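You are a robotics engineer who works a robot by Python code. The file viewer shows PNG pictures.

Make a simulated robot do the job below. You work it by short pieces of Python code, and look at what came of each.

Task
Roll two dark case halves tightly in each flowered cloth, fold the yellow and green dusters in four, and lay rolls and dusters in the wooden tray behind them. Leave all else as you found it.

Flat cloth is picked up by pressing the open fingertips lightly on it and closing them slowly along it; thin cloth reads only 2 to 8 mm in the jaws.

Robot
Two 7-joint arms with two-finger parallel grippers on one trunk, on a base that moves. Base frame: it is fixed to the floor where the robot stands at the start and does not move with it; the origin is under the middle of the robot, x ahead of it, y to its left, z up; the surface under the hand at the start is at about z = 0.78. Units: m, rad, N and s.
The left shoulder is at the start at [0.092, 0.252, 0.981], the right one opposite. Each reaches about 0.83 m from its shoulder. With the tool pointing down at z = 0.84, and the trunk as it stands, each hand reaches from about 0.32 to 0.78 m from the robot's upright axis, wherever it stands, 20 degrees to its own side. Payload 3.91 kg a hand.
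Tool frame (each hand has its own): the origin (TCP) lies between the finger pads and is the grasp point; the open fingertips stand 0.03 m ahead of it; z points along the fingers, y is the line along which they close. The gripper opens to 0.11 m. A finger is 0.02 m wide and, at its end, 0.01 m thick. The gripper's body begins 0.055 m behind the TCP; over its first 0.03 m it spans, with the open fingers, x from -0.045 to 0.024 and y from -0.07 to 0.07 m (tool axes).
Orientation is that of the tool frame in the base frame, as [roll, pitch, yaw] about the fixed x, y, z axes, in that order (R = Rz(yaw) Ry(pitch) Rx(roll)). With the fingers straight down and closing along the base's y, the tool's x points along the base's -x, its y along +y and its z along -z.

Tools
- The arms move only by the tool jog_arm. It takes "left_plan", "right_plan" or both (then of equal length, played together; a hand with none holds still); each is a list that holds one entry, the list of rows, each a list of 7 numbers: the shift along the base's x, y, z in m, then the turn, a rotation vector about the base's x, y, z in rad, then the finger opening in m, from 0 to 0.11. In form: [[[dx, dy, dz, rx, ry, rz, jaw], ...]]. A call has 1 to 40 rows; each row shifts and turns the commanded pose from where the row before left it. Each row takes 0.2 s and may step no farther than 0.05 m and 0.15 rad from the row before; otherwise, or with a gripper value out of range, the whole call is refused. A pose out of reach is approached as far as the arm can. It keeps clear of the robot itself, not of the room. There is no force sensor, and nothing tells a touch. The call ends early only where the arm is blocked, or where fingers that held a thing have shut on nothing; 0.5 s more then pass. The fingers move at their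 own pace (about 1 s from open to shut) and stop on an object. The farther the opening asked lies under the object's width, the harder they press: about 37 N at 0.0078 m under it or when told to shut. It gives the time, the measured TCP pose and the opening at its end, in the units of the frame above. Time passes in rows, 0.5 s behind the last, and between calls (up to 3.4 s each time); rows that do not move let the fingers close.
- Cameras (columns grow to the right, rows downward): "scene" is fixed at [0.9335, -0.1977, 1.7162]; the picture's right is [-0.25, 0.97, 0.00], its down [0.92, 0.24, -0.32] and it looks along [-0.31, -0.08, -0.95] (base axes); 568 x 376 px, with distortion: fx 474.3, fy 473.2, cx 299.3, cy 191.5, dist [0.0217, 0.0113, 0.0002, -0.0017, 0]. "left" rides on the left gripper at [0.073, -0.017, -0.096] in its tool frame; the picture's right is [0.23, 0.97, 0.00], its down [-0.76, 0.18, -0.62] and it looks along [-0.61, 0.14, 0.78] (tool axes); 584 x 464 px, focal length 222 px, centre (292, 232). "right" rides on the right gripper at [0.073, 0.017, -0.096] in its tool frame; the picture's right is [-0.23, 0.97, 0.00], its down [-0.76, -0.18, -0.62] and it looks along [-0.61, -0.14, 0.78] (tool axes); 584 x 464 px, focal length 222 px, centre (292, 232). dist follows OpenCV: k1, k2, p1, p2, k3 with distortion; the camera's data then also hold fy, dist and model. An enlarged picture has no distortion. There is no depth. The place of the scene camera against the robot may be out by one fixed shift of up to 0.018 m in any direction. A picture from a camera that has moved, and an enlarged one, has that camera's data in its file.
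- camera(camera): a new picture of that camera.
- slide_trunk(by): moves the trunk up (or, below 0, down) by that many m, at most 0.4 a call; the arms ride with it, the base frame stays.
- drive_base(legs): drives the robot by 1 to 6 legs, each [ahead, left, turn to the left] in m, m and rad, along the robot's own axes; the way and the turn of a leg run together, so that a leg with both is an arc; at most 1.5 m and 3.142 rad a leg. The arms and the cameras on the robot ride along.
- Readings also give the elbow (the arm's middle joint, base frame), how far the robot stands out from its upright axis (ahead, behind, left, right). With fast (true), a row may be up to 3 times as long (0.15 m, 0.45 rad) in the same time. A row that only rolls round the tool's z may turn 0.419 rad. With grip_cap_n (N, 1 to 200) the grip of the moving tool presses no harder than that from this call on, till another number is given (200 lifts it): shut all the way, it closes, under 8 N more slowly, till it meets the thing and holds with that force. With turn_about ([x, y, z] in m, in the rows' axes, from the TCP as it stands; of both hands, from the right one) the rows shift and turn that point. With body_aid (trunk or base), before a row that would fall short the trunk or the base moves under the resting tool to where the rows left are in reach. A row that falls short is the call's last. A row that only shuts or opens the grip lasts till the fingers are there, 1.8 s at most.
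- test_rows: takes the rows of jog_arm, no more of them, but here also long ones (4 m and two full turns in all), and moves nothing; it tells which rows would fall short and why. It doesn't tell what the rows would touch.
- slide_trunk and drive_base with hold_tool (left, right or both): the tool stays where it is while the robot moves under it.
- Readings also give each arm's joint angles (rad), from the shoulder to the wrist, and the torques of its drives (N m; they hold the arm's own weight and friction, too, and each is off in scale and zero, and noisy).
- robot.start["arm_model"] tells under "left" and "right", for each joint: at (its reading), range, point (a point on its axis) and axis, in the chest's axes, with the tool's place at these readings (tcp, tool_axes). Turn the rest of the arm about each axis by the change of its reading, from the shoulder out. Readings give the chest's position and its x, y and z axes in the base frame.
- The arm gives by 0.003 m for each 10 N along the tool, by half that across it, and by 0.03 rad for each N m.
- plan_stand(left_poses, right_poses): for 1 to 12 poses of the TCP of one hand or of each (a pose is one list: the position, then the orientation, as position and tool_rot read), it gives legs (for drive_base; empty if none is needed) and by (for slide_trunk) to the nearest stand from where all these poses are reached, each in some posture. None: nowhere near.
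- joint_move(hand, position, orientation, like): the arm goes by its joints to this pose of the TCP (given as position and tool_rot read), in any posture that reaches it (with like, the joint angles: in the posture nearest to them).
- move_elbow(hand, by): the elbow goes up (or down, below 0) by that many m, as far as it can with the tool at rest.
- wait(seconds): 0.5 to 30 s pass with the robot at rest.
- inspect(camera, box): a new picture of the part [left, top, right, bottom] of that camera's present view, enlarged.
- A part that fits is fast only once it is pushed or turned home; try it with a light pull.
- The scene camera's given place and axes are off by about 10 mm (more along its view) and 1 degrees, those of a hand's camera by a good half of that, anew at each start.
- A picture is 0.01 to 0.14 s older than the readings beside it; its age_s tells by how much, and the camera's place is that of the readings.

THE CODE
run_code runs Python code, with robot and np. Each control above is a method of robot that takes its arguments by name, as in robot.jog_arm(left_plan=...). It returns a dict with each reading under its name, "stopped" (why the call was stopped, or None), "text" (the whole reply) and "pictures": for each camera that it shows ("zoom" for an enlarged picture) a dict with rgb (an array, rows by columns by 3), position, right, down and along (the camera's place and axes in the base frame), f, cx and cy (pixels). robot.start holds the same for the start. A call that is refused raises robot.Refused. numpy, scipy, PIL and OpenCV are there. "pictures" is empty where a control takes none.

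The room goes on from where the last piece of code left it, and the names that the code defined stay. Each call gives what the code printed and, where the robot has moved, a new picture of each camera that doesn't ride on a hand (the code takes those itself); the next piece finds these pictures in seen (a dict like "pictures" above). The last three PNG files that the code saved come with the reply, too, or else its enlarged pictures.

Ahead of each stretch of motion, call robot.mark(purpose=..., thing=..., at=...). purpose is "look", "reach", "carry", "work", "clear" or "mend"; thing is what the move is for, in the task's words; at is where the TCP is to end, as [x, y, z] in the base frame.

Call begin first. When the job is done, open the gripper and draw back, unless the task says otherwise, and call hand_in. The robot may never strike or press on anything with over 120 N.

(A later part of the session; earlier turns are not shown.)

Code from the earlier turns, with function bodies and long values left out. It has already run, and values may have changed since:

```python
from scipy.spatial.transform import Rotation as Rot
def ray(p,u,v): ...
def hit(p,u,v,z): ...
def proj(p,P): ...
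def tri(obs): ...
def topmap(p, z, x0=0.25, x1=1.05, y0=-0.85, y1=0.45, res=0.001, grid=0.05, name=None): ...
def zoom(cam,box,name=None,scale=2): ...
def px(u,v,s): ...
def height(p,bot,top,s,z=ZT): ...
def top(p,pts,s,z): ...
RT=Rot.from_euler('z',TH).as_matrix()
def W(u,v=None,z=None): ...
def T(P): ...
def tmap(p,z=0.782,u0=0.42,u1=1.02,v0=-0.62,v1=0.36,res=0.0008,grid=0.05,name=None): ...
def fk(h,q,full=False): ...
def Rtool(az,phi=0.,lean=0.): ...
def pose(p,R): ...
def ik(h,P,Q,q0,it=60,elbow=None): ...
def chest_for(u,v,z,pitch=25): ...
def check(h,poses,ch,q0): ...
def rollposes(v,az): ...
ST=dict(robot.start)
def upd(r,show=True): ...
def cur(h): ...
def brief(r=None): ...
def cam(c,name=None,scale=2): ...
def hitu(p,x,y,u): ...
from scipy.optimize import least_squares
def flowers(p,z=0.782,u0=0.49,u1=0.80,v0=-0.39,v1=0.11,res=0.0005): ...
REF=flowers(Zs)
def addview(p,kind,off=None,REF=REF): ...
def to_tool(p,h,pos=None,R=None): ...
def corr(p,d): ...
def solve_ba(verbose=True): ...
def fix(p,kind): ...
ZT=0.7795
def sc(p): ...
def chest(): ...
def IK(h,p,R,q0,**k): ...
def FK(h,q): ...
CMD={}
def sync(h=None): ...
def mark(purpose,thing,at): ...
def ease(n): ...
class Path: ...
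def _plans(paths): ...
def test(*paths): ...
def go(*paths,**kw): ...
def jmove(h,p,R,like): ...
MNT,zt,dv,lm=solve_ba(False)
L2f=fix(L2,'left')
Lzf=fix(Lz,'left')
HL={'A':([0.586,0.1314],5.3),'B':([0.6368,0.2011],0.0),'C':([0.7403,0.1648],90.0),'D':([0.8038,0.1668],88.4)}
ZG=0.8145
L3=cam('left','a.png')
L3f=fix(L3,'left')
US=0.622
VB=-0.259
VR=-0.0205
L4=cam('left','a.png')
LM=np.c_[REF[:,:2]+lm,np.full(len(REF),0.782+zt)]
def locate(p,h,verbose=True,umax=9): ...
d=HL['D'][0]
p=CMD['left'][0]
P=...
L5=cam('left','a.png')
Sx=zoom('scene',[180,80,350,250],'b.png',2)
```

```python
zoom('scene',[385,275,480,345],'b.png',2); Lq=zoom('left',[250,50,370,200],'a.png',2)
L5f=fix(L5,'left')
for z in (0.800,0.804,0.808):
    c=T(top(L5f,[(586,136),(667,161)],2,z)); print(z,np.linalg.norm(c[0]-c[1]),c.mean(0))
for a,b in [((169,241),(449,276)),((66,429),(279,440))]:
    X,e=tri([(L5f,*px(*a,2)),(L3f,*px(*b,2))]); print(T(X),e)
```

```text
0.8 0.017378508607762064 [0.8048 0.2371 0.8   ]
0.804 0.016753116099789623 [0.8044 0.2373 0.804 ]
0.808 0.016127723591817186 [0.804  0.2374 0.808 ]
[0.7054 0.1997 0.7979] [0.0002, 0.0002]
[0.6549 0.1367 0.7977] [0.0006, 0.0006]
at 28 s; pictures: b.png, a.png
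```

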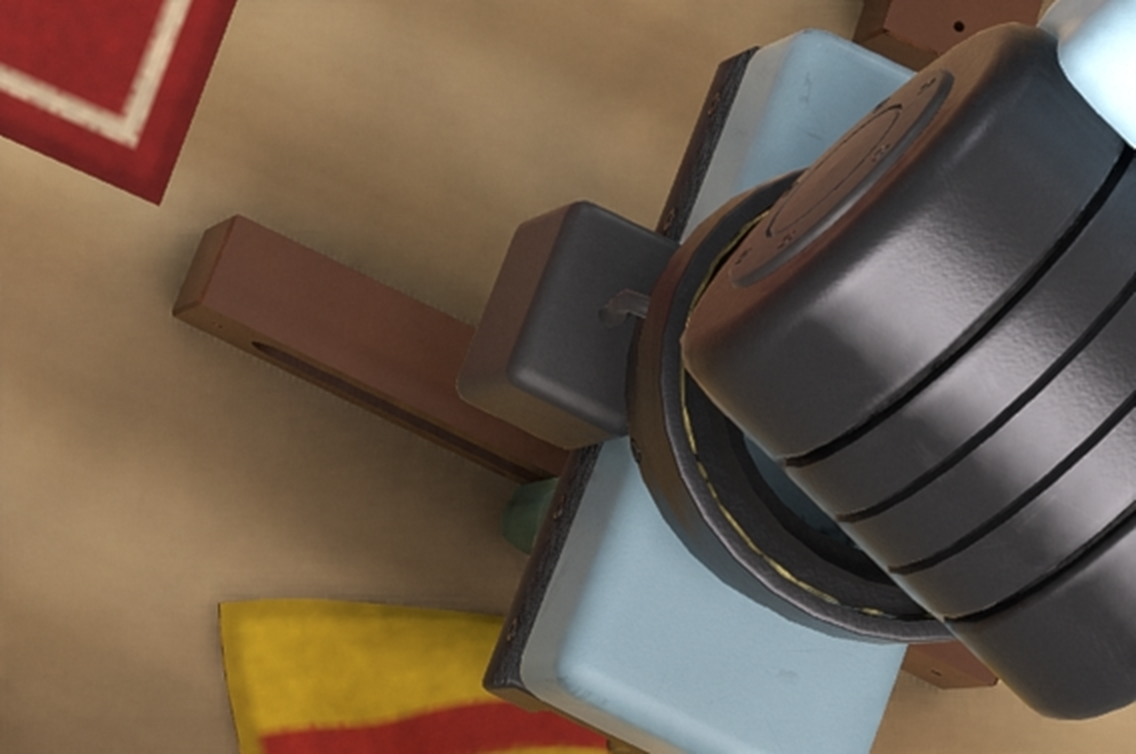

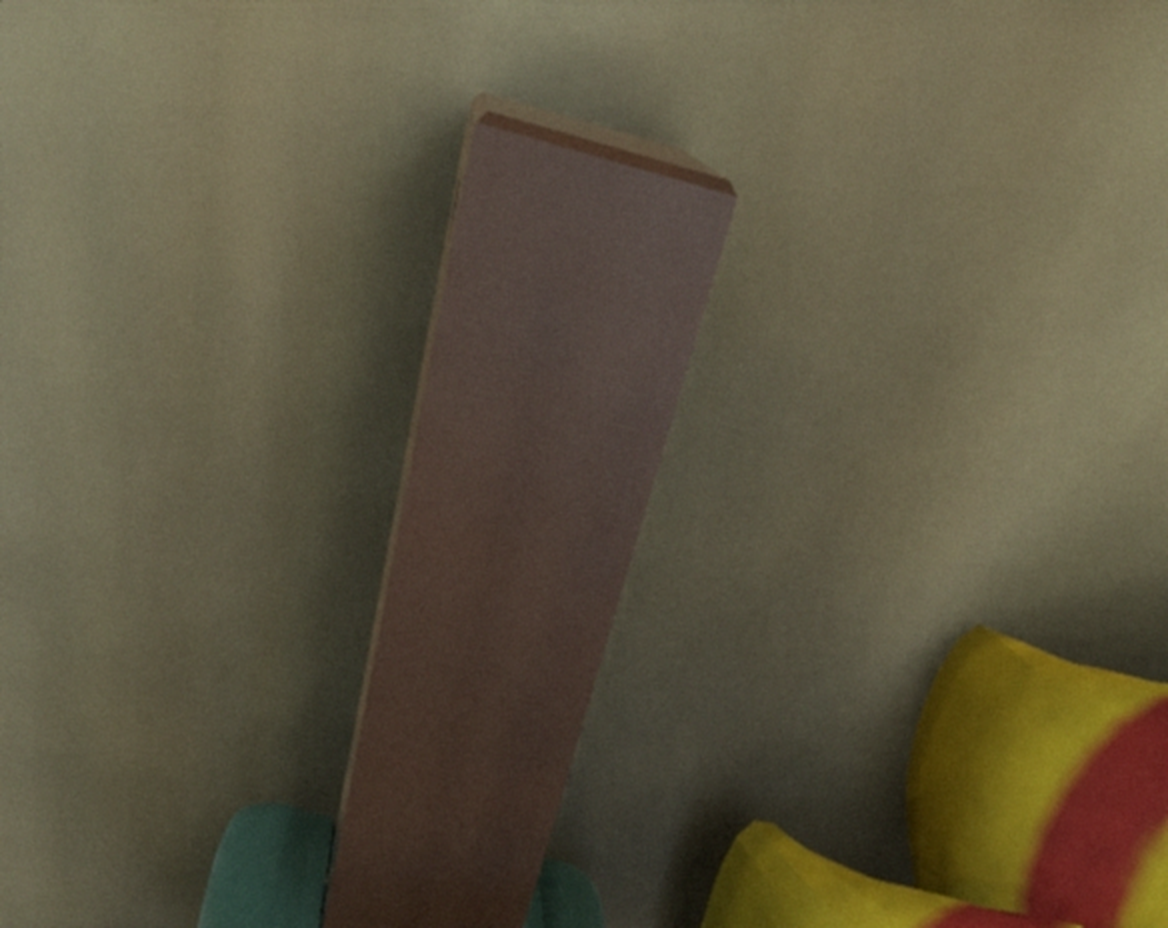

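```python
uc=0.6424; vD=VR+0.002
mark('carry','dark case half',[uc,vD,0.8155])
p=CMD['left'][0]
P=Path('left').to([uc,vD,0.8155],Rtool(90),via=[p+[-0.005,0,0.08],[0.70,0.12,0.88],[uc,vD,0.88],[uc,vD,0.86]],rs=(0.2,0.8)).hold(1)
r=go(P)
L6=cam('left'); locate(L6,'left')
mark('mend','dark case half',[0.612,vD,0.85])
P=Path('left').jaw(0.026)
P.to([uc+0.0084+0.003-0.024,vD,0.8105+0.019],j=0.048,n=3).hold(1)
piv=np.array([uc-0.0084,0.7805])
for a in np.radians([0,12,24,36,46]):
    x=0.0168*np.cos(a)-0.019*np.sin(a); z=0.0168*np.sin(a)+0.019*np.cos(a)
    P.add([piv[0]+x-0.024,vD,piv[1]+z+0.030])
P.to(P.p+[-0.003,0,0.012],n=2)
r=go(P)
L7=cam('left','a.png')
```

```text
t 30.4 stopped None
  left [ 0.6426 -0.0189  0.8144] z [-0. -0. -1.] x [ 0.  1. -0.] jaw 0.0167 q [ 1.57  0.53 -1.59  1.7   1.21 -1.4  -0.36]
  right [ 0.5877 -0.5082  1.1911] z [-0.    0.01 -1.  ] x [-1.  0.  0.] jaw 0.11 q [ 0.13  2.25  0.47  1.87  2.24 -1.5   0.52]
left n 15 true - told [-0.0027  0.0004 -0.0006] rot [-0.0024  0.0031 -0.0004] cost 1.5
t 33.4 stopped None
  left [ 0.6044 -0.0185  0.8477] z [ 0. -0. -1.] x [ 0.  1. -0.] jaw 0.0477 q [ 1.61  0.59 -1.59  1.9   1.22 -1.46 -0.24]
  right [ 0.5876 -0.5083  1.191 ] z [-0.    0.01 -1.  ] x [-1.  0.  0.] jaw 0.11 q [ 0.12  2.25  0.47  1.87  2.24 -1.5   0.52]
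at 33 s; pictures: scene, a.png
```

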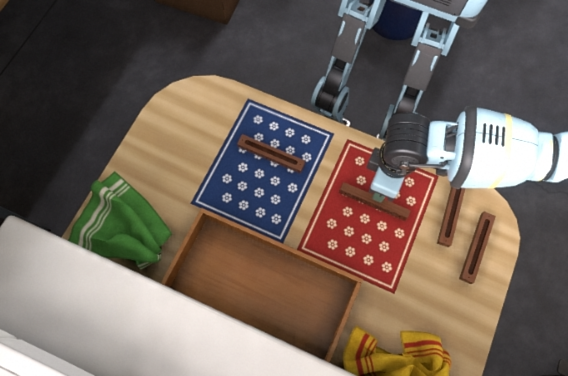

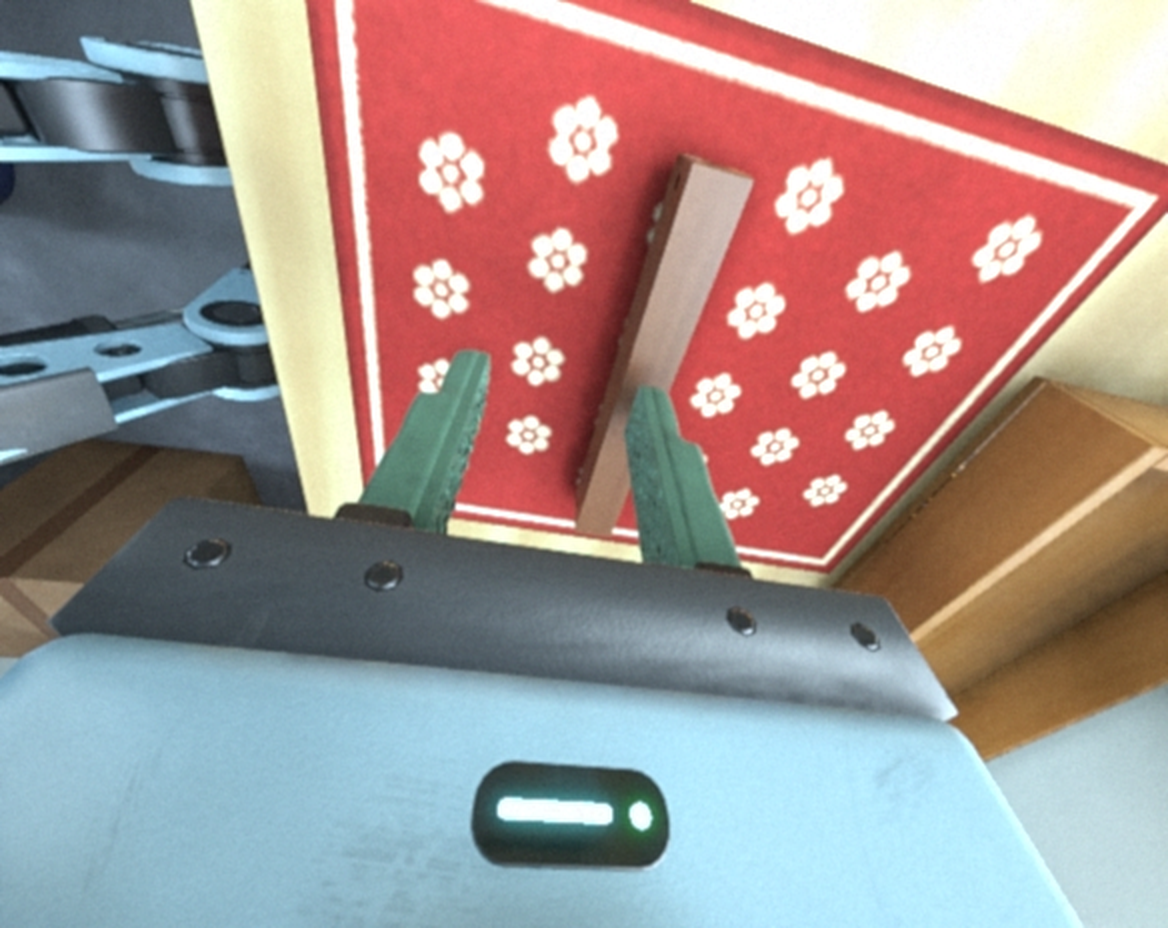

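```python
q7,off=locate(L7,'left'); L7f=fix(L7,'left')
print(T(top(L7f,[(695,163),(752,180),(576,531),(610,534)],2,0.8055)))
print(T(top(fix(L6,'left'),[(586,136),(667,161)],2,0.8055)))
zoom('left',[260,60,400,280],'a.png',2); zoom('scene',[320,160,430,235],'b.png',2);
print(np.array([x[0] for x in P.pts]))
```

```text
left n 16 true - told [-0.0023  0.0003 -0.0003] rot [-0.0035  0.0033 -0.0009] cost 1.8
[[ 0.6259  0.0511  0.8055]
 [ 0.6423  0.0509  0.8055]
 [ 0.6253 -0.0938  0.8055]
 [ 0.6412 -0.0925  0.8055]]
[[0.6344 0.0515 0.8055]
 [0.651  0.0512 0.8055]]
[[ 0.6424 -0.0185  0.8155]
 [ 0.6387 -0.0185  0.8196]
 [ 0.6335 -0.0185  0.8254]
 [ 0.6298 -0.0185  0.8295]
 [ 0.6298 -0.0185  0.8295]
 [ 0.6268 -0.0185  0.8295]
 [ 0.6225 -0.0185  0.8326]
 [ 0.6176 -0.0185  0.8347]
 [ 0.6124 -0.0185  0.8357]
 [ 0.608  -0.0185  0.8358]
 [ 0.6065 -0.0185  0.8418]
 [ 0.605  -0.0185  0.8478]]
at 33 s; pictures: a.png, b.png
```

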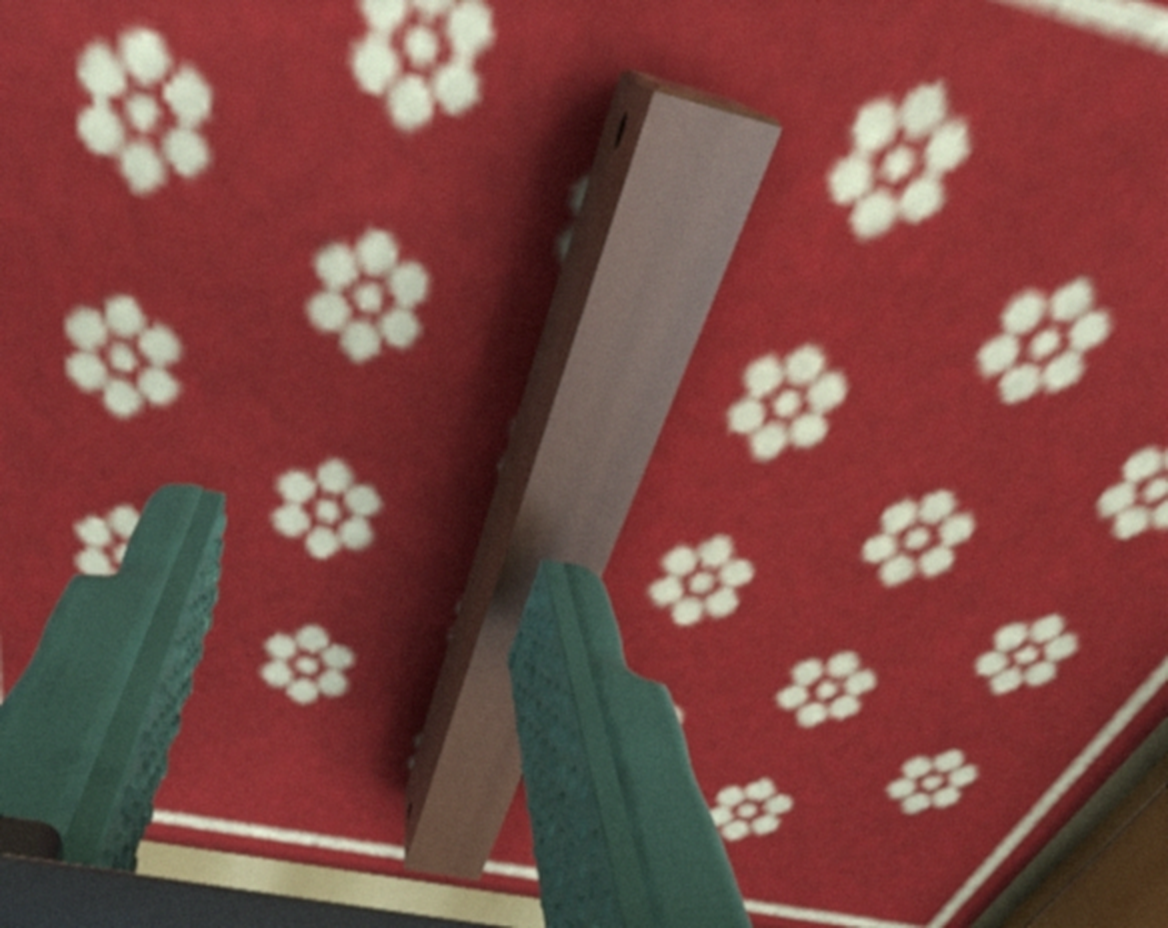

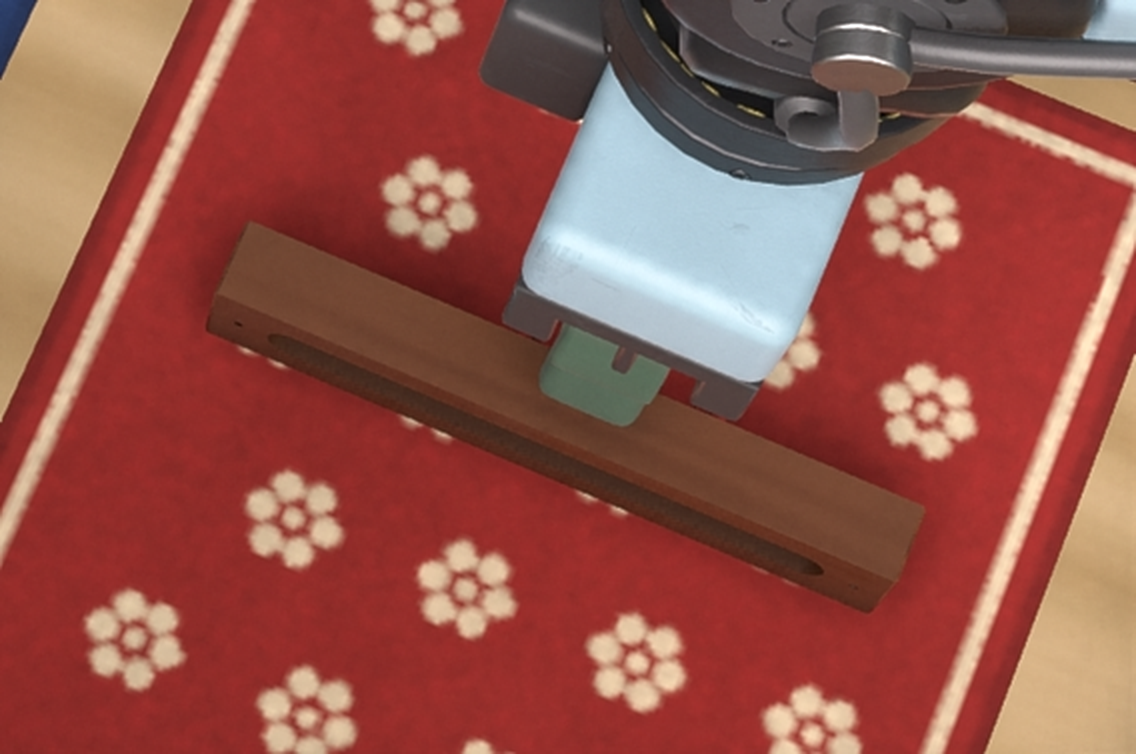

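```python
def Ry(deg): return RT@Rot.from_euler('y',np.radians(deg)).as_matrix()@RT.T
def ry(deg): return Rot.from_euler('y',np.radians(deg)).as_matrix()
vD=-0.021
mark('mend','dark case half',[0.6337,vD,0.828])
P=Path('left').to([0.6337,vD,0.828],j=0.044,via=[[0.6337,vD,0.855],[0.6337,vD,0.85]],n=4).hold(1).jaw(0.0)
r=go(P); print(ST['left_gripper_width'])
if 0.014<ST['left_gripper_width']<0.020:
    P=Path('left'); piv0=np.array([0.6337-0.0084,vD,0.7805]); arm=P.p-piv0
    for f in ease(8):
        piv=piv0+np.array([0.011*f,0,0.002*np.sin(np.pi*f)+0.001*f])
        P.add(piv+ry(-50*f)@arm,Ry(-50*f)@Rtool(90))
    up=ry(-50)@np.array([1,0,0.]); back=ry(-50)@np.array([0,0,1.])
    P.add(P.p+up*0.002,j=0.021); P.add(P.p+up*0.003,j=0.027); P.hold(1)
    P.add(P.p+np.array([-0.022,0,0.001])); P.add(P.p+np.array([-0.008,0,0.008]))
    test(P); r=go(P)
L8=cam('left','a.png'); zoom('scene',[320,160,430,235],'b.png',2);
```

```text
t 37.2 stopped None
  left [ 0.6335 -0.021   0.8274] z [ 0. -0. -1.] x [ 0.01  1.   -0.  ] jaw 0.0165 q [ 1.58  0.54 -1.59  1.76  1.22 -1.42 -0.33]
  right [ 0.5876 -0.5083  1.1909] z [-0.    0.01 -1.  ] x [-1.  0.  0.] jaw 0.11 q [ 0.12  2.25  0.47  1.87  2.24 -1.5   0.52]
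0.0165
left rows 13 max step 0.022 0.137
every row is in reach
t 40.3 stopped None
  left [ 0.5778 -0.0211  0.8307] z [ 0.77 -0.   -0.64] x [0. 1. 0.] jaw 0.0266 q [ 1.41  0.6  -1.89  2.24 -0.04 -1.63  0.26]
  right [ 0.5878 -0.5083  1.1909] z [-0.    0.01 -1.  ] x [-1.  0.  0.] jaw 0.11 q [ 0.12  2.25  0.47  1.87  2.24 -1.5   0.52]
at 40 s; pictures: scene, a.png, b.png
```

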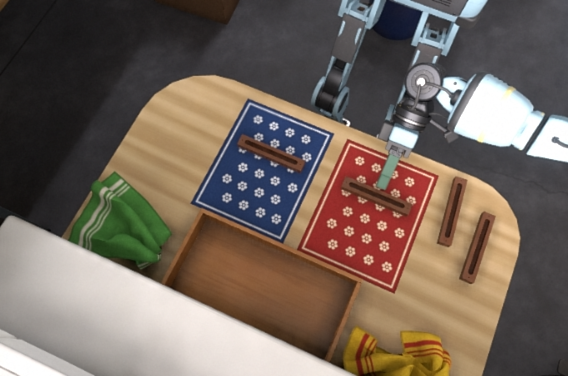

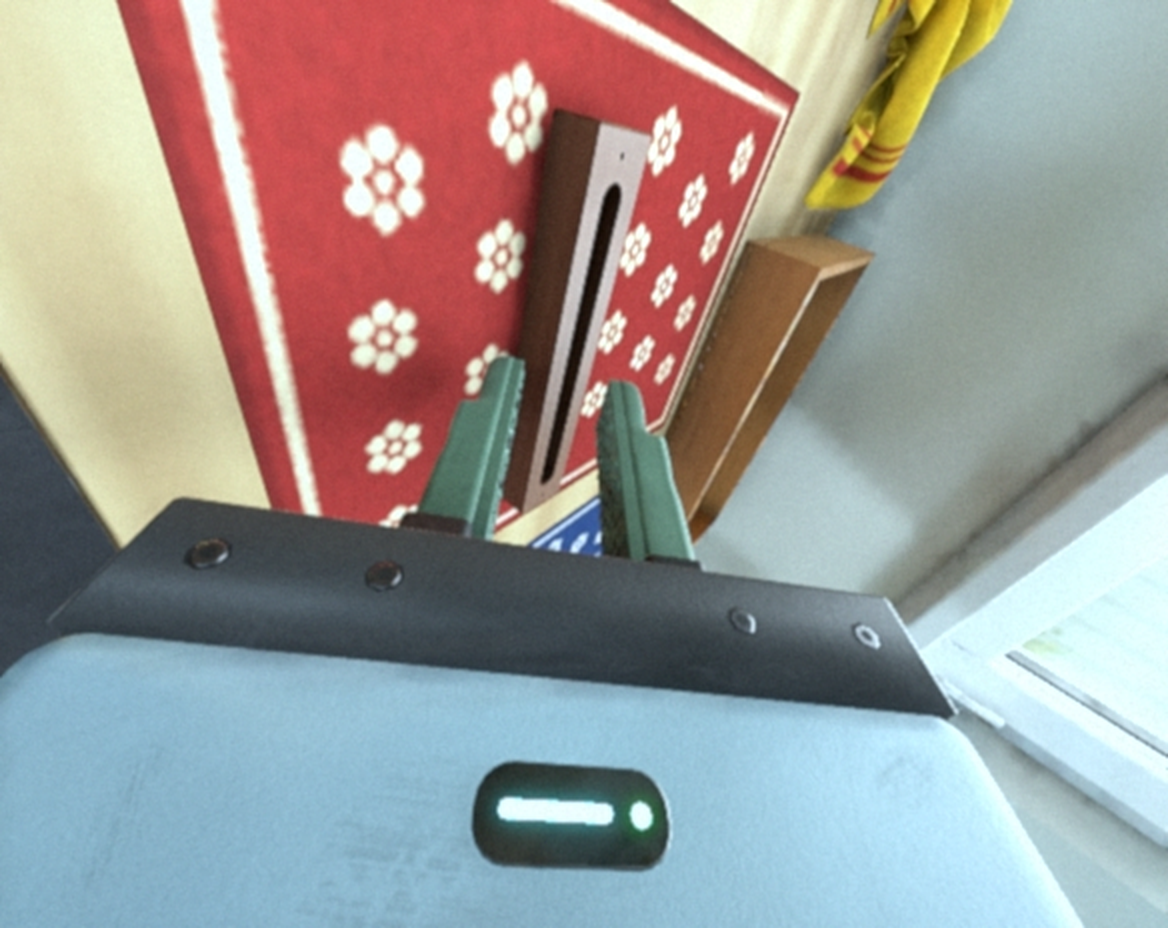

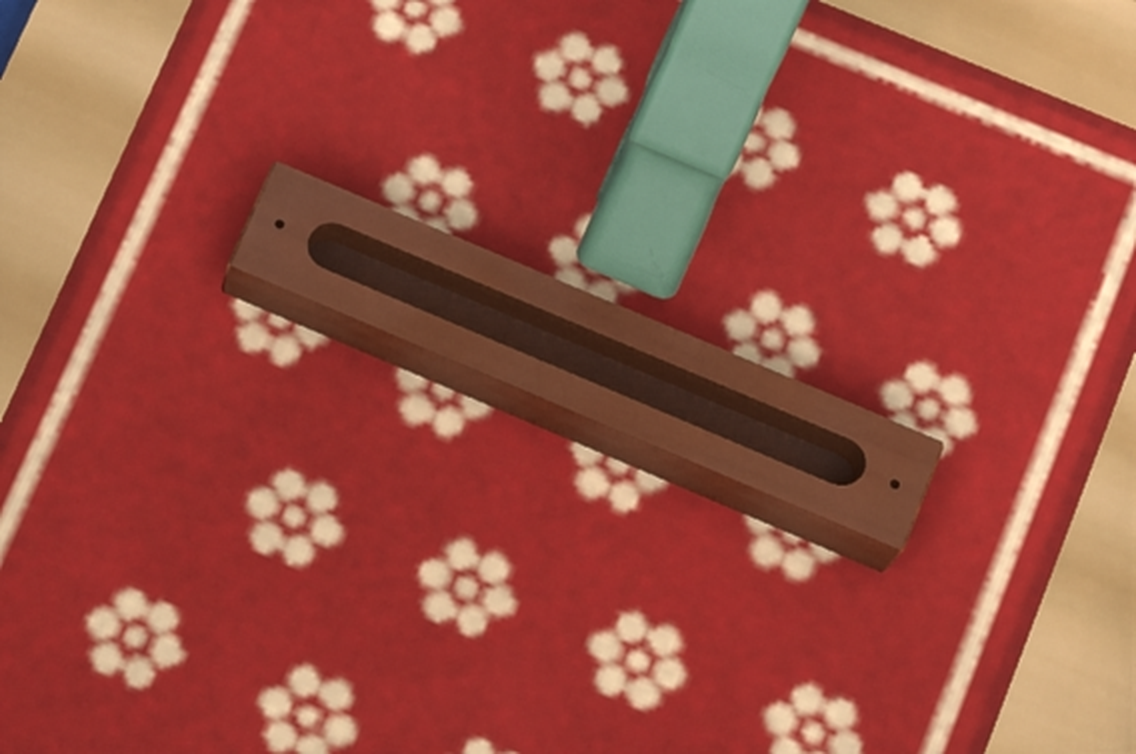

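```python
Zt=zoom('scene',[320,160,430,235]); h=T(top(sc(Zt),[(279,224),(895,484)],2,0.7975)); print(h,h.mean(0)); Dpos=h.mean(0); Dang=np.degrees(np.arctan2(*(h[1]-h[0])[[1,0]])); print(Dang)
h=T(top(sc(Sx),[(466,266),(723,375)],2,0.7975)); print(h,h.mean(0)); Cpos=h.mean(0)
locate(L8,'left')
a=HL['A'][0]; mark('reach','dark case half',[a[0],a[1],ZG]); p=CMD['left'][0]
P=Path('left').to([a[0],a[1],0.85],Rtool(185.3),0.058,via=[p+[-0.01,0.0,0.06],[a[0],a[1]-0.03,0.90],[a[0],a[1],0.88]],rs=(0.05,1.0),js=(0.3,0.7)).to([a[0],a[1],ZG],n=3).hold(1)
test(P); r=go(P)
L9=cam('left','a.png')
```

```text
[[ 0.6175 -0.0885  0.7975]
 [ 0.6182  0.0457  0.7975]] [ 0.6178 -0.0214  0.7975]
89.72273742974023
[[ 0.6198 -0.3249  0.7975]
 [ 0.6206 -0.1904  0.7975]] [ 0.6202 -0.2576  0.7975]
left n 13 true - told [-0.0041  0.0002  0.    ] rot [-0.0008  0.0039 -0.0032] cost 3.8
left rows 22 max step 0.015 0.136
every row is in reach
t 44.8 stopped None
  left [0.5858 0.1315 0.8136] z [ 0.  0. -1.] x [-1.   -0.09 -0.  ] jaw 0.0575 q [ 1.09  0.94 -1.07  2.    1.04 -1.55  1.04]
  right [ 0.5876 -0.5083  1.191 ] z [-0.    0.01 -1.  ] x [-1.  0.  0.] jaw 0.11 q [ 0.12  2.25  0.47  1.87  2.24 -1.5   0.52]
at 45 s; pictures: scene, a.png
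```

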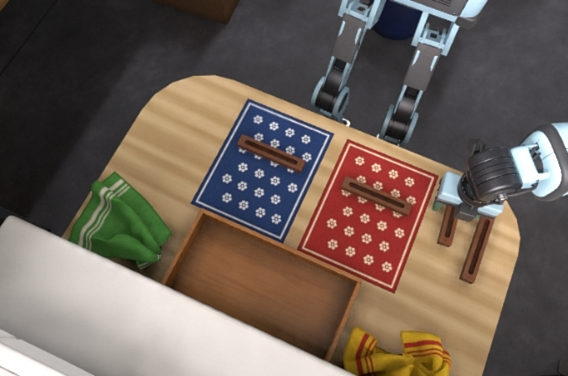

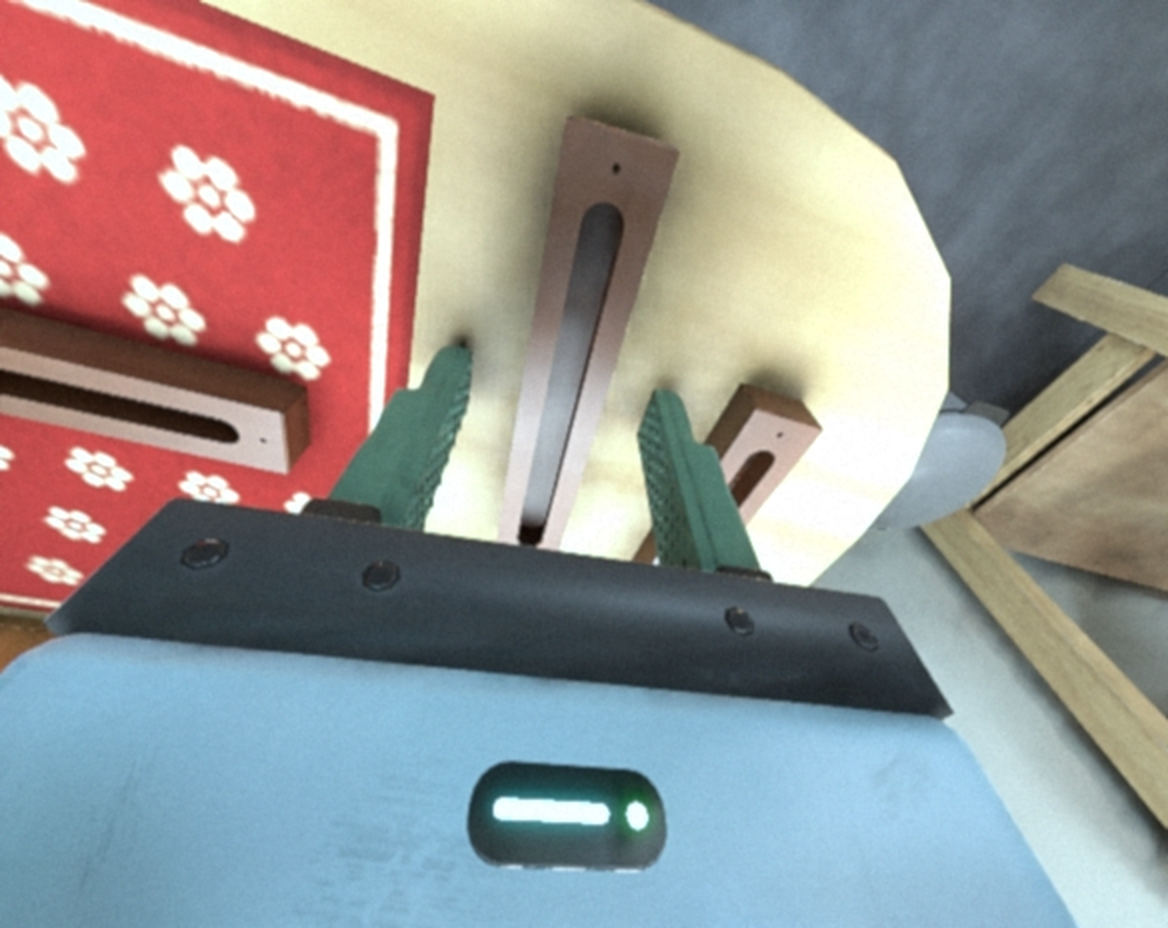

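```python
r=go(Path('left').jaw(0.0))
if 0.022<ST['left_gripper_width']<0.027:
    t=np.array([Dpos[0]+0.0026,Dpos[1]+0.0007,0.8328]); mark('carry','dark case half',t); p=CMD['left'][0]
    P=Path('left').to(t+[0,0,0.018],Rtool(89.8),via=[p+[0,0,0.09],[0.60,0.06,0.89],t+[0,0,0.05]],rs=(0.1,0.95)).to(t,n=2).hold(1)
    r=go(P)
L10=cam('left','a.png'); locate(L10,'left'); zoom('scene',[320,160,430,235],'b.png',2);
```

```text
t 47.7 stopped None
  left [0.5857 0.1315 0.8135] z [ 0.  0. -1.] x [-1.   -0.09 -0.  ] jaw 0.0246 q [ 1.09  0.94 -1.07  2.    1.04 -1.55  1.04]
  right [ 0.5876 -0.5083  1.1909] z [-0.    0.01 -1.  ] x [-1.  0.  0.] jaw 0.11 q [ 0.12  2.25  0.47  1.87  2.24 -1.5   0.52]
  dev left [-0.0316  0.1367  0.0312] 1.361
!! time: 49.1
left_position: [0.6, 0.0151, 0.864]
left_tool_rot: [3.138, 0.005, 2.759]
left_gripper_width: 0.0158
left_joint angles: [1.216, 0.932, -1.086, 2.07, 1.133, -1.644, 0.806]
left_joint torques: [11.7, 4.38, 8.49, 3.99, 0.0, -0.26, 0.19]
left_elbow: [0.4589, 0.29, 1.043]
right_position: [0.4936, -0.6002, 1.1909]
right_tool_rot: [3.135, -0.005, 2.969]
right_gripper_width: 0.11
right_joint angles: [0.122, 2.248, 0.469, 1.873, 2.238, -1.496, 0.525]
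right_joint torques: [10.27, 8.35, 7.8, -3.72, 0.14, 0.05, 0.0]
right_elbow: [0.1982, -0.6862, 1.3859]
left joints allow a turn about the tool's z of: [3.84, -2.443]
trunk travel left (down, up): [-0.44, 0.074]
robot x, y, heading: [0.1516, -0.
t 49.1 stopped stopped in row 6 (left hand): the held thing left the tool; the commanded pose is now the measured one
  left [0.5889 0.116  0.864 ] z [ 0.01  0.   -1.  ] x [-0.98  0.21 -0.  ] jaw 0.0158 q [ 1.22  0.93 -1.09  2.07  1.13 -1.64  0.81]
  right [ 0.5877 -0.5085  1.1909] z [-0.    0.01 -1.  ] x [-1.  0.  0.] jaw 0.11 q [ 0.12  2.25  0.47  1.87  2.24 -1.5   0.52]
left n 14 true - told [-0.0034  0.0003  0.0019] rot [ 0.0072 -0.0032  0.0033] cost 20.8
at 50 s; pictures: scene, a.png, b.png
```

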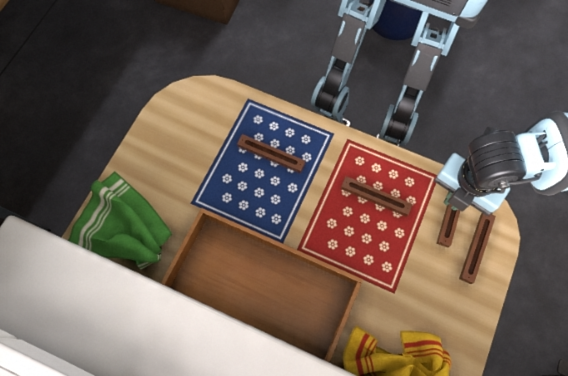

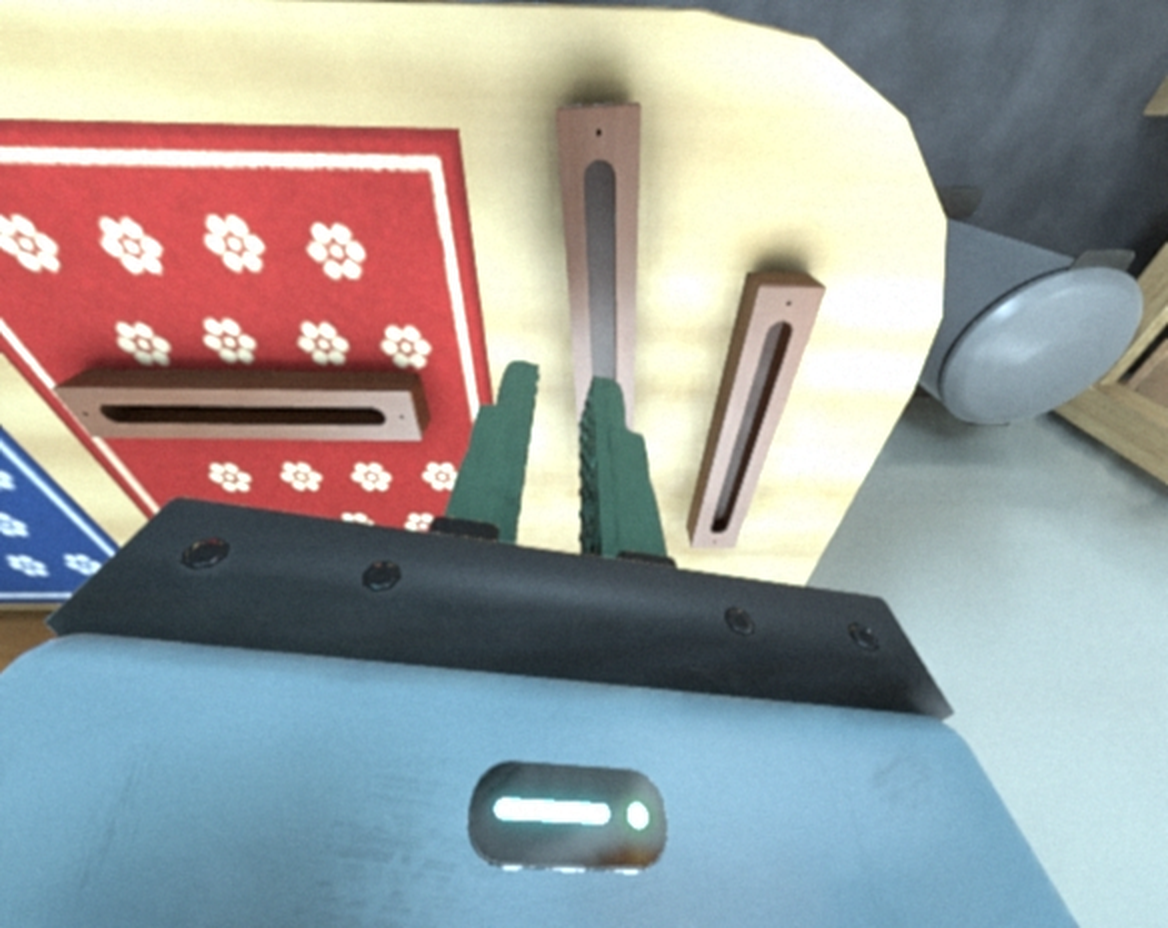

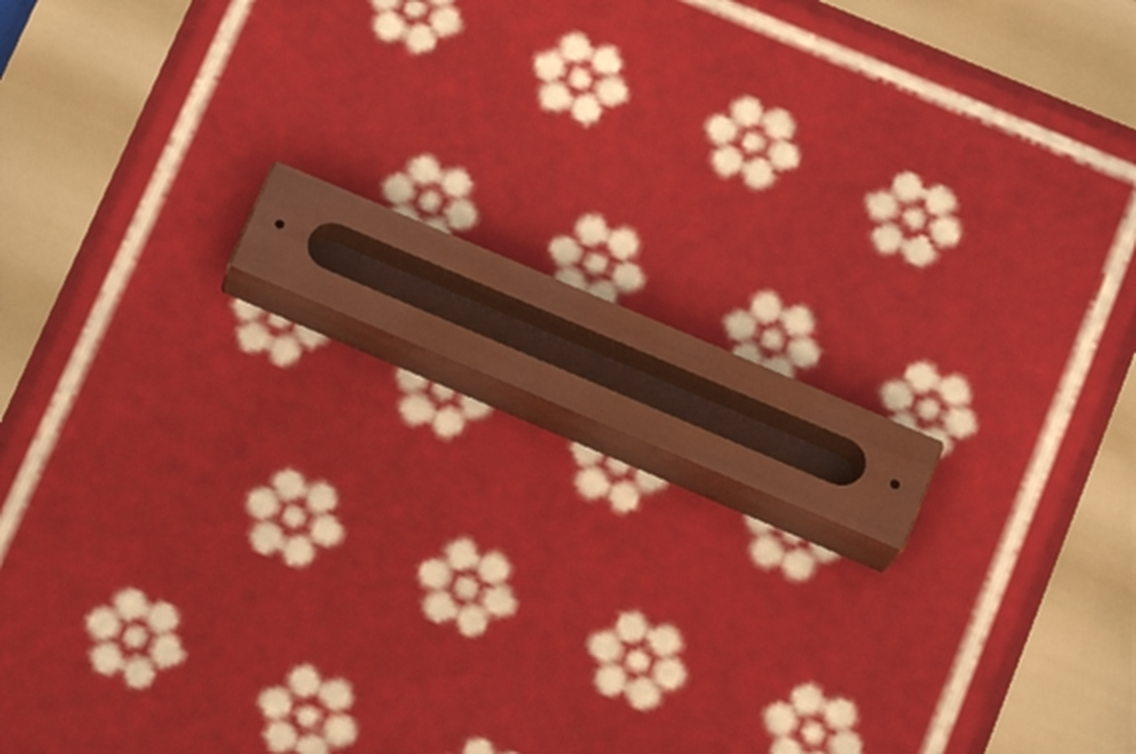

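```python
print(r['text'])
L10f=fix(L10,'left')
print(T(top(L10f,[(598,132),(557,110),(640,107),(577,430),(633,428)],2,0.7965)))
print('before',T(top(fix(L9,'left'),[(616,168),(568,118),(679,150)],2,0.7965)))
Lq=zoom('left',[205,165,345,290],'a.png',2); LqT=fix(to_tool(Lq,'left'),'left')
r2=robot.wait(seconds=0.5) if False else None
```

```text
time: 49.1
left_position: [0.6, 0.0151, 0.864]
left_tool_rot: [3.138, 0.005, 2.759]
left_gripper_width: 0.0158
left_joint angles: [1.216, 0.932, -1.086, 2.07, 1.133, -1.644, 0.806]
left_joint torques: [11.7, 4.38, 8.49, 3.99, 0.0, -0.26, 0.19]
left_elbow: [0.4589, 0.29, 1.043]
right_position: [0.4936, -0.6002, 1.1909]
right_tool_rot: [3.135, -0.005, 2.969]
right_gripper_width: 0.11
right_joint angles: [0.122, 2.248, 0.469, 1.873, 2.238, -1.496, 0.525]
right_joint torques: [10.27, 8.35, 7.8, -3.72, 0.14, 0.05, 0.0]
right_elbow: [0.1982, -0.6862, 1.3859]
left joints allow a turn about the tool's z of: [3.84, -2.443]
trunk travel left (down, up): [-0.44, 0.074]
robot x, y, heading: [0.1516, -0.1671, -0.175]
stands out: [0.46, 0.28, 0.58, 0.58]
chest position: [0.1844, -0.1732, 1.1888]
chest axes: [[0.9129, -0.1598, -0.3755], [0.1725, 0.985, 0.0002], [0.3699, -0.0649, 0.9268]]
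stopped in row 6 (left hand): the held thing left the tool; the commanded pose is now the measured one
[[0.5206 0.1275 0.7965]
 [0.5157 0.1155 0.7965]
 [0.5146 0.1395 0.7965]
 [0.6285 0.1218 0.7965]
 [0.6273 0.147  0.7965]]
before [[0.5205 0.1253 0.7965]
 [0.5156 0.113  0.7965]
 [0.5133 0.1368 0.7965]]
at 50 s; pictures: a.png
```

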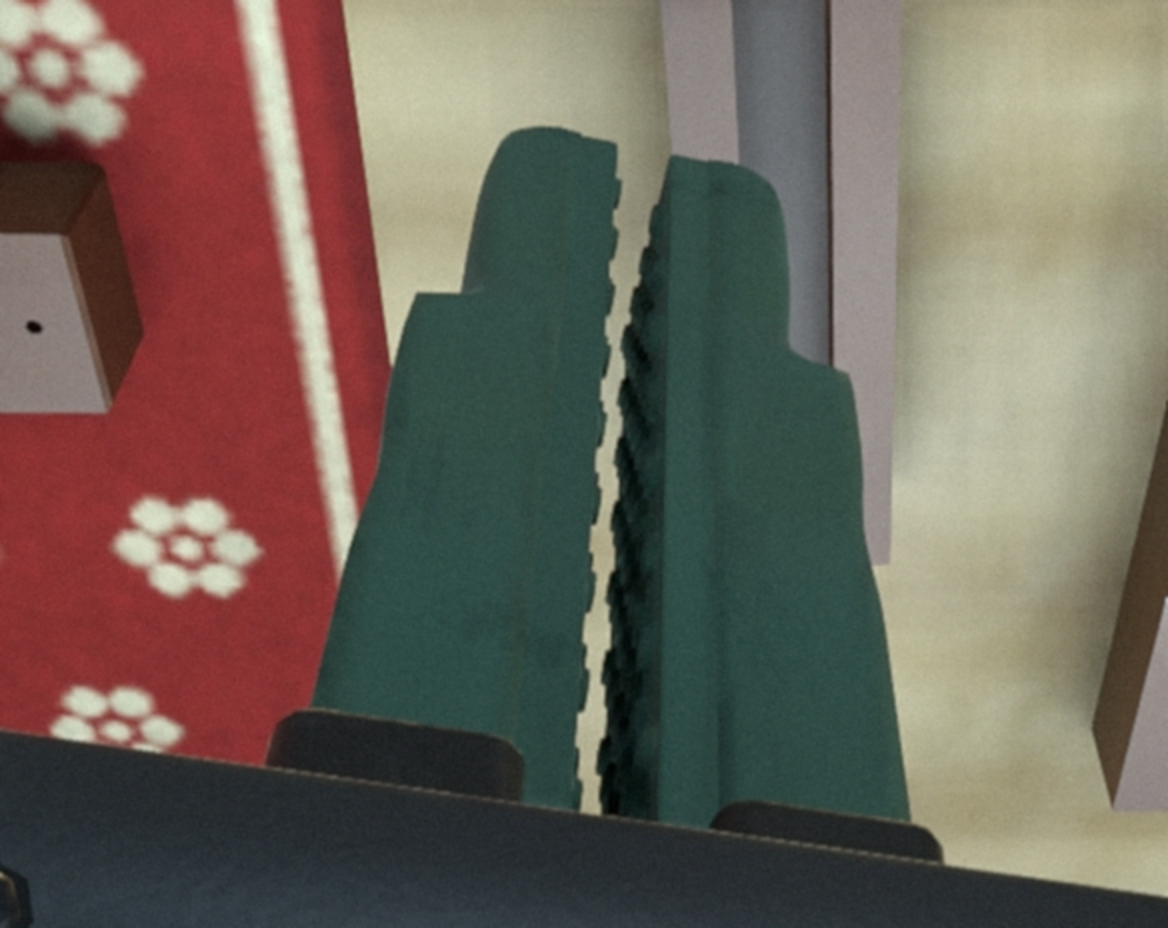

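```python
sync('left'); CMD['left'][2]=0.004
a=np.array([0.5865,0.1318]); mark('mend','dark case half',[a[0],a[1],0.812])
P=Path('left').to([a[0],a[1],0.848],Rtool(183.7),0.056,n=4,js=(0,0.4)).to([a[0],a[1],0.812],n=3).hold(1).jaw(0.0).hold(1)
r=go(P,grip_cap_n=26)
L11=cam('left','a.png'); print(ST['left_joint torques'])
```

```text
t 53.2 stopped None
  left [0.5866 0.1321 0.8115] z [ 0.  0. -1.] x [-1.   -0.06 -0.  ] jaw 0.0244 q [ 1.1   0.94 -1.08  1.99  1.04 -1.54  1.  ]
  right [ 0.5876 -0.5083  1.1909] z [-0.    0.01 -1.  ] x [-1.  0.  0.] jaw 0.11 q [ 0.12  2.25  0.47  1.87  2.24 -1.5   0.52]
[10.66, 6.33, 8.68, 4.43, -0.08, -0.24, 0.18]
at 53 s; pictures: scene, a.png
```

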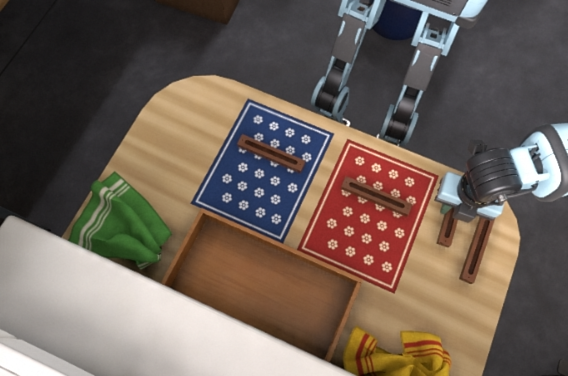

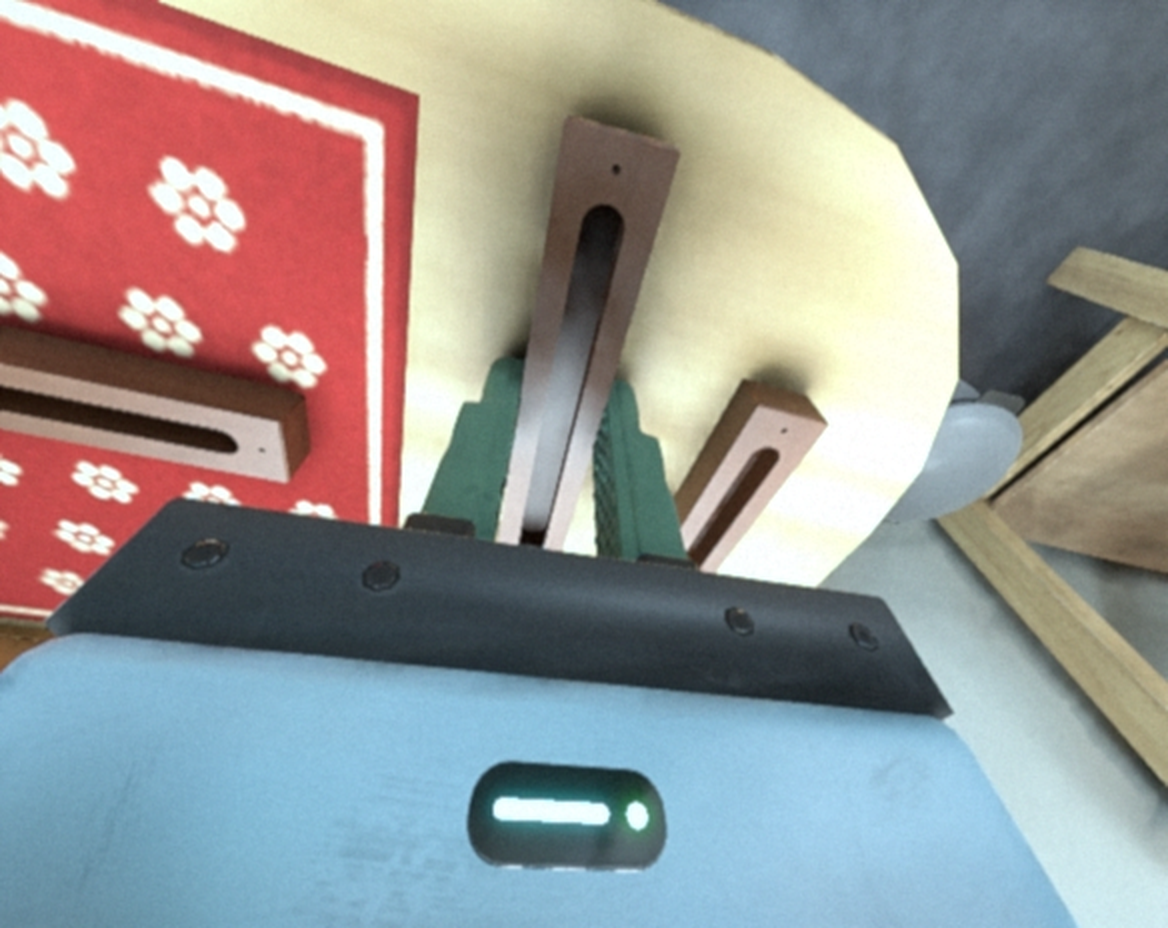

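```python
t=np.array([Dpos[0]+0.0026,Dpos[1]+0.0007,0.8305]); mark('carry','dark case half',t); p=CMD['left'][0]
P=Path('left').to(t+[0,0,0.018],Rtool(89.8),via=[p+[0,0,0.09],[0.60,0.06,0.89],t+[0,0,0.05]],rs=(0.18,0.97)).to(t,n=2).hold(1)
r=go(P)
L10=cam('left','a.png'); locate(L10,'left'); zoom('scene',[320,160,430,235],'b.png',2);
```

```text
t 57.8 stopped None
  left [ 0.6204 -0.0208  0.8302] z [-0. -0. -1.] x [ 0.  1. -0.] jaw 0.0244 q [ 1.39  0.55 -1.35  1.82  1.09 -1.6  -0.36]
  right [ 0.5876 -0.5083  1.191 ] z [-0.    0.01 -1.  ] x [-1.  0.  0.] jaw 0.11 q [ 0.12  2.25  0.47  1.87  2.24 -1.5   0.52]
left n 15 true - told [-0.002   0.0007 -0.0006] rot [-0.0017  0.0016 -0.0011] cost 1.1
at 58 s; pictures: scene, a.png, b.png
```

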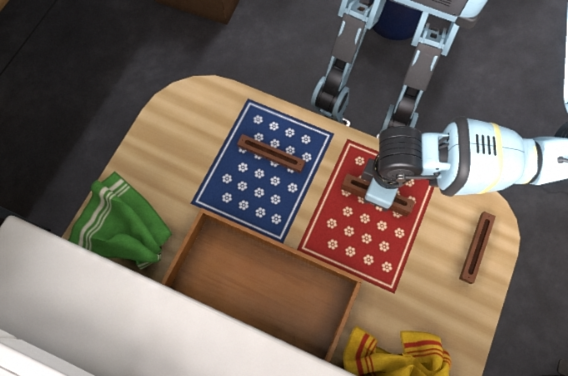

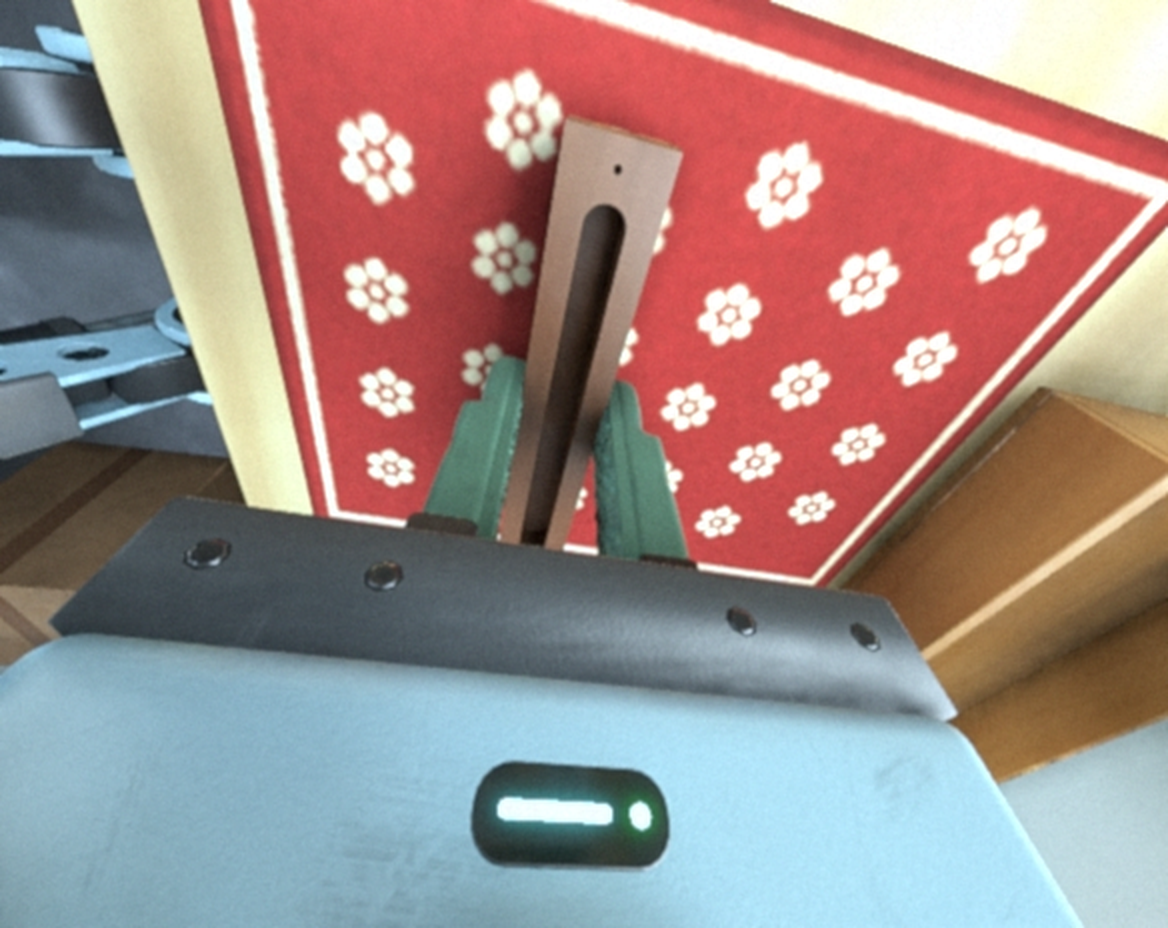

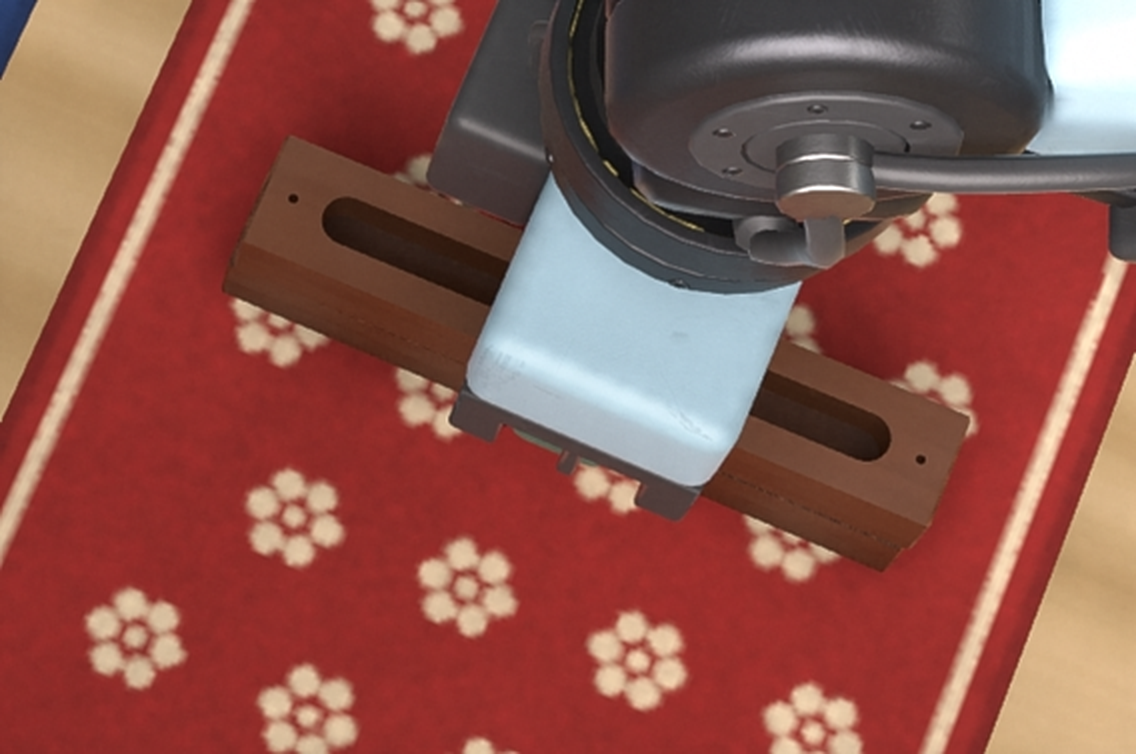

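```python
mark('clear','dark case half',CMD['left'][0]+[0,0,0.04])
r=go(Path('left').jaw(0.05))
b=HL['B'][0]; mark('reach','dark case half',[b[0],b[1],0.812]); p=CMD['left'][0]
P=Path('left').to([b[0],b[1],0.848],Rtool(180),0.058,via=[p+[0,0,0.09],[0.63,0.08,0.90],[b[0],b[1],0.89]],rs=(0.15,1.0),js=(0.2,0.6)).to([b[0],b[1],0.812],n=3).hold(1).jaw(0.0).hold(1)
r=go(P)
L11=cam('left','a.png')
```

```text
t 58.6 stopped None
  left [ 0.6203 -0.0207  0.8303] z [-0. -0. -1.] x [ 0.  1. -0.] jaw 0.0503 q [ 1.39  0.55 -1.35  1.82  1.09 -1.6  -0.36]
  right [ 0.5876 -0.5083  1.1909] z [-0.    0.01 -1.  ] x [-1.  0.  0.] jaw 0.11 q [ 0.12  2.25  0.47  1.87  2.24 -1.5   0.52]
t 64.5 stopped None
  left [0.6369 0.2015 0.8119] z [ 0. -0. -1.] x [-1.  0. -0.] jaw 0.0244 q [ 1.16  0.99 -1.06  1.77  1.14 -1.47  0.69]
  right [ 0.5876 -0.5083  1.1909] z [-0.    0.01 -1.  ] x [-1.  0.  0.] jaw 0.11 q [ 0.12  2.25  0.47  1.87  2.24 -1.5   0.52]
at 65 s; pictures: scene, a.png
```

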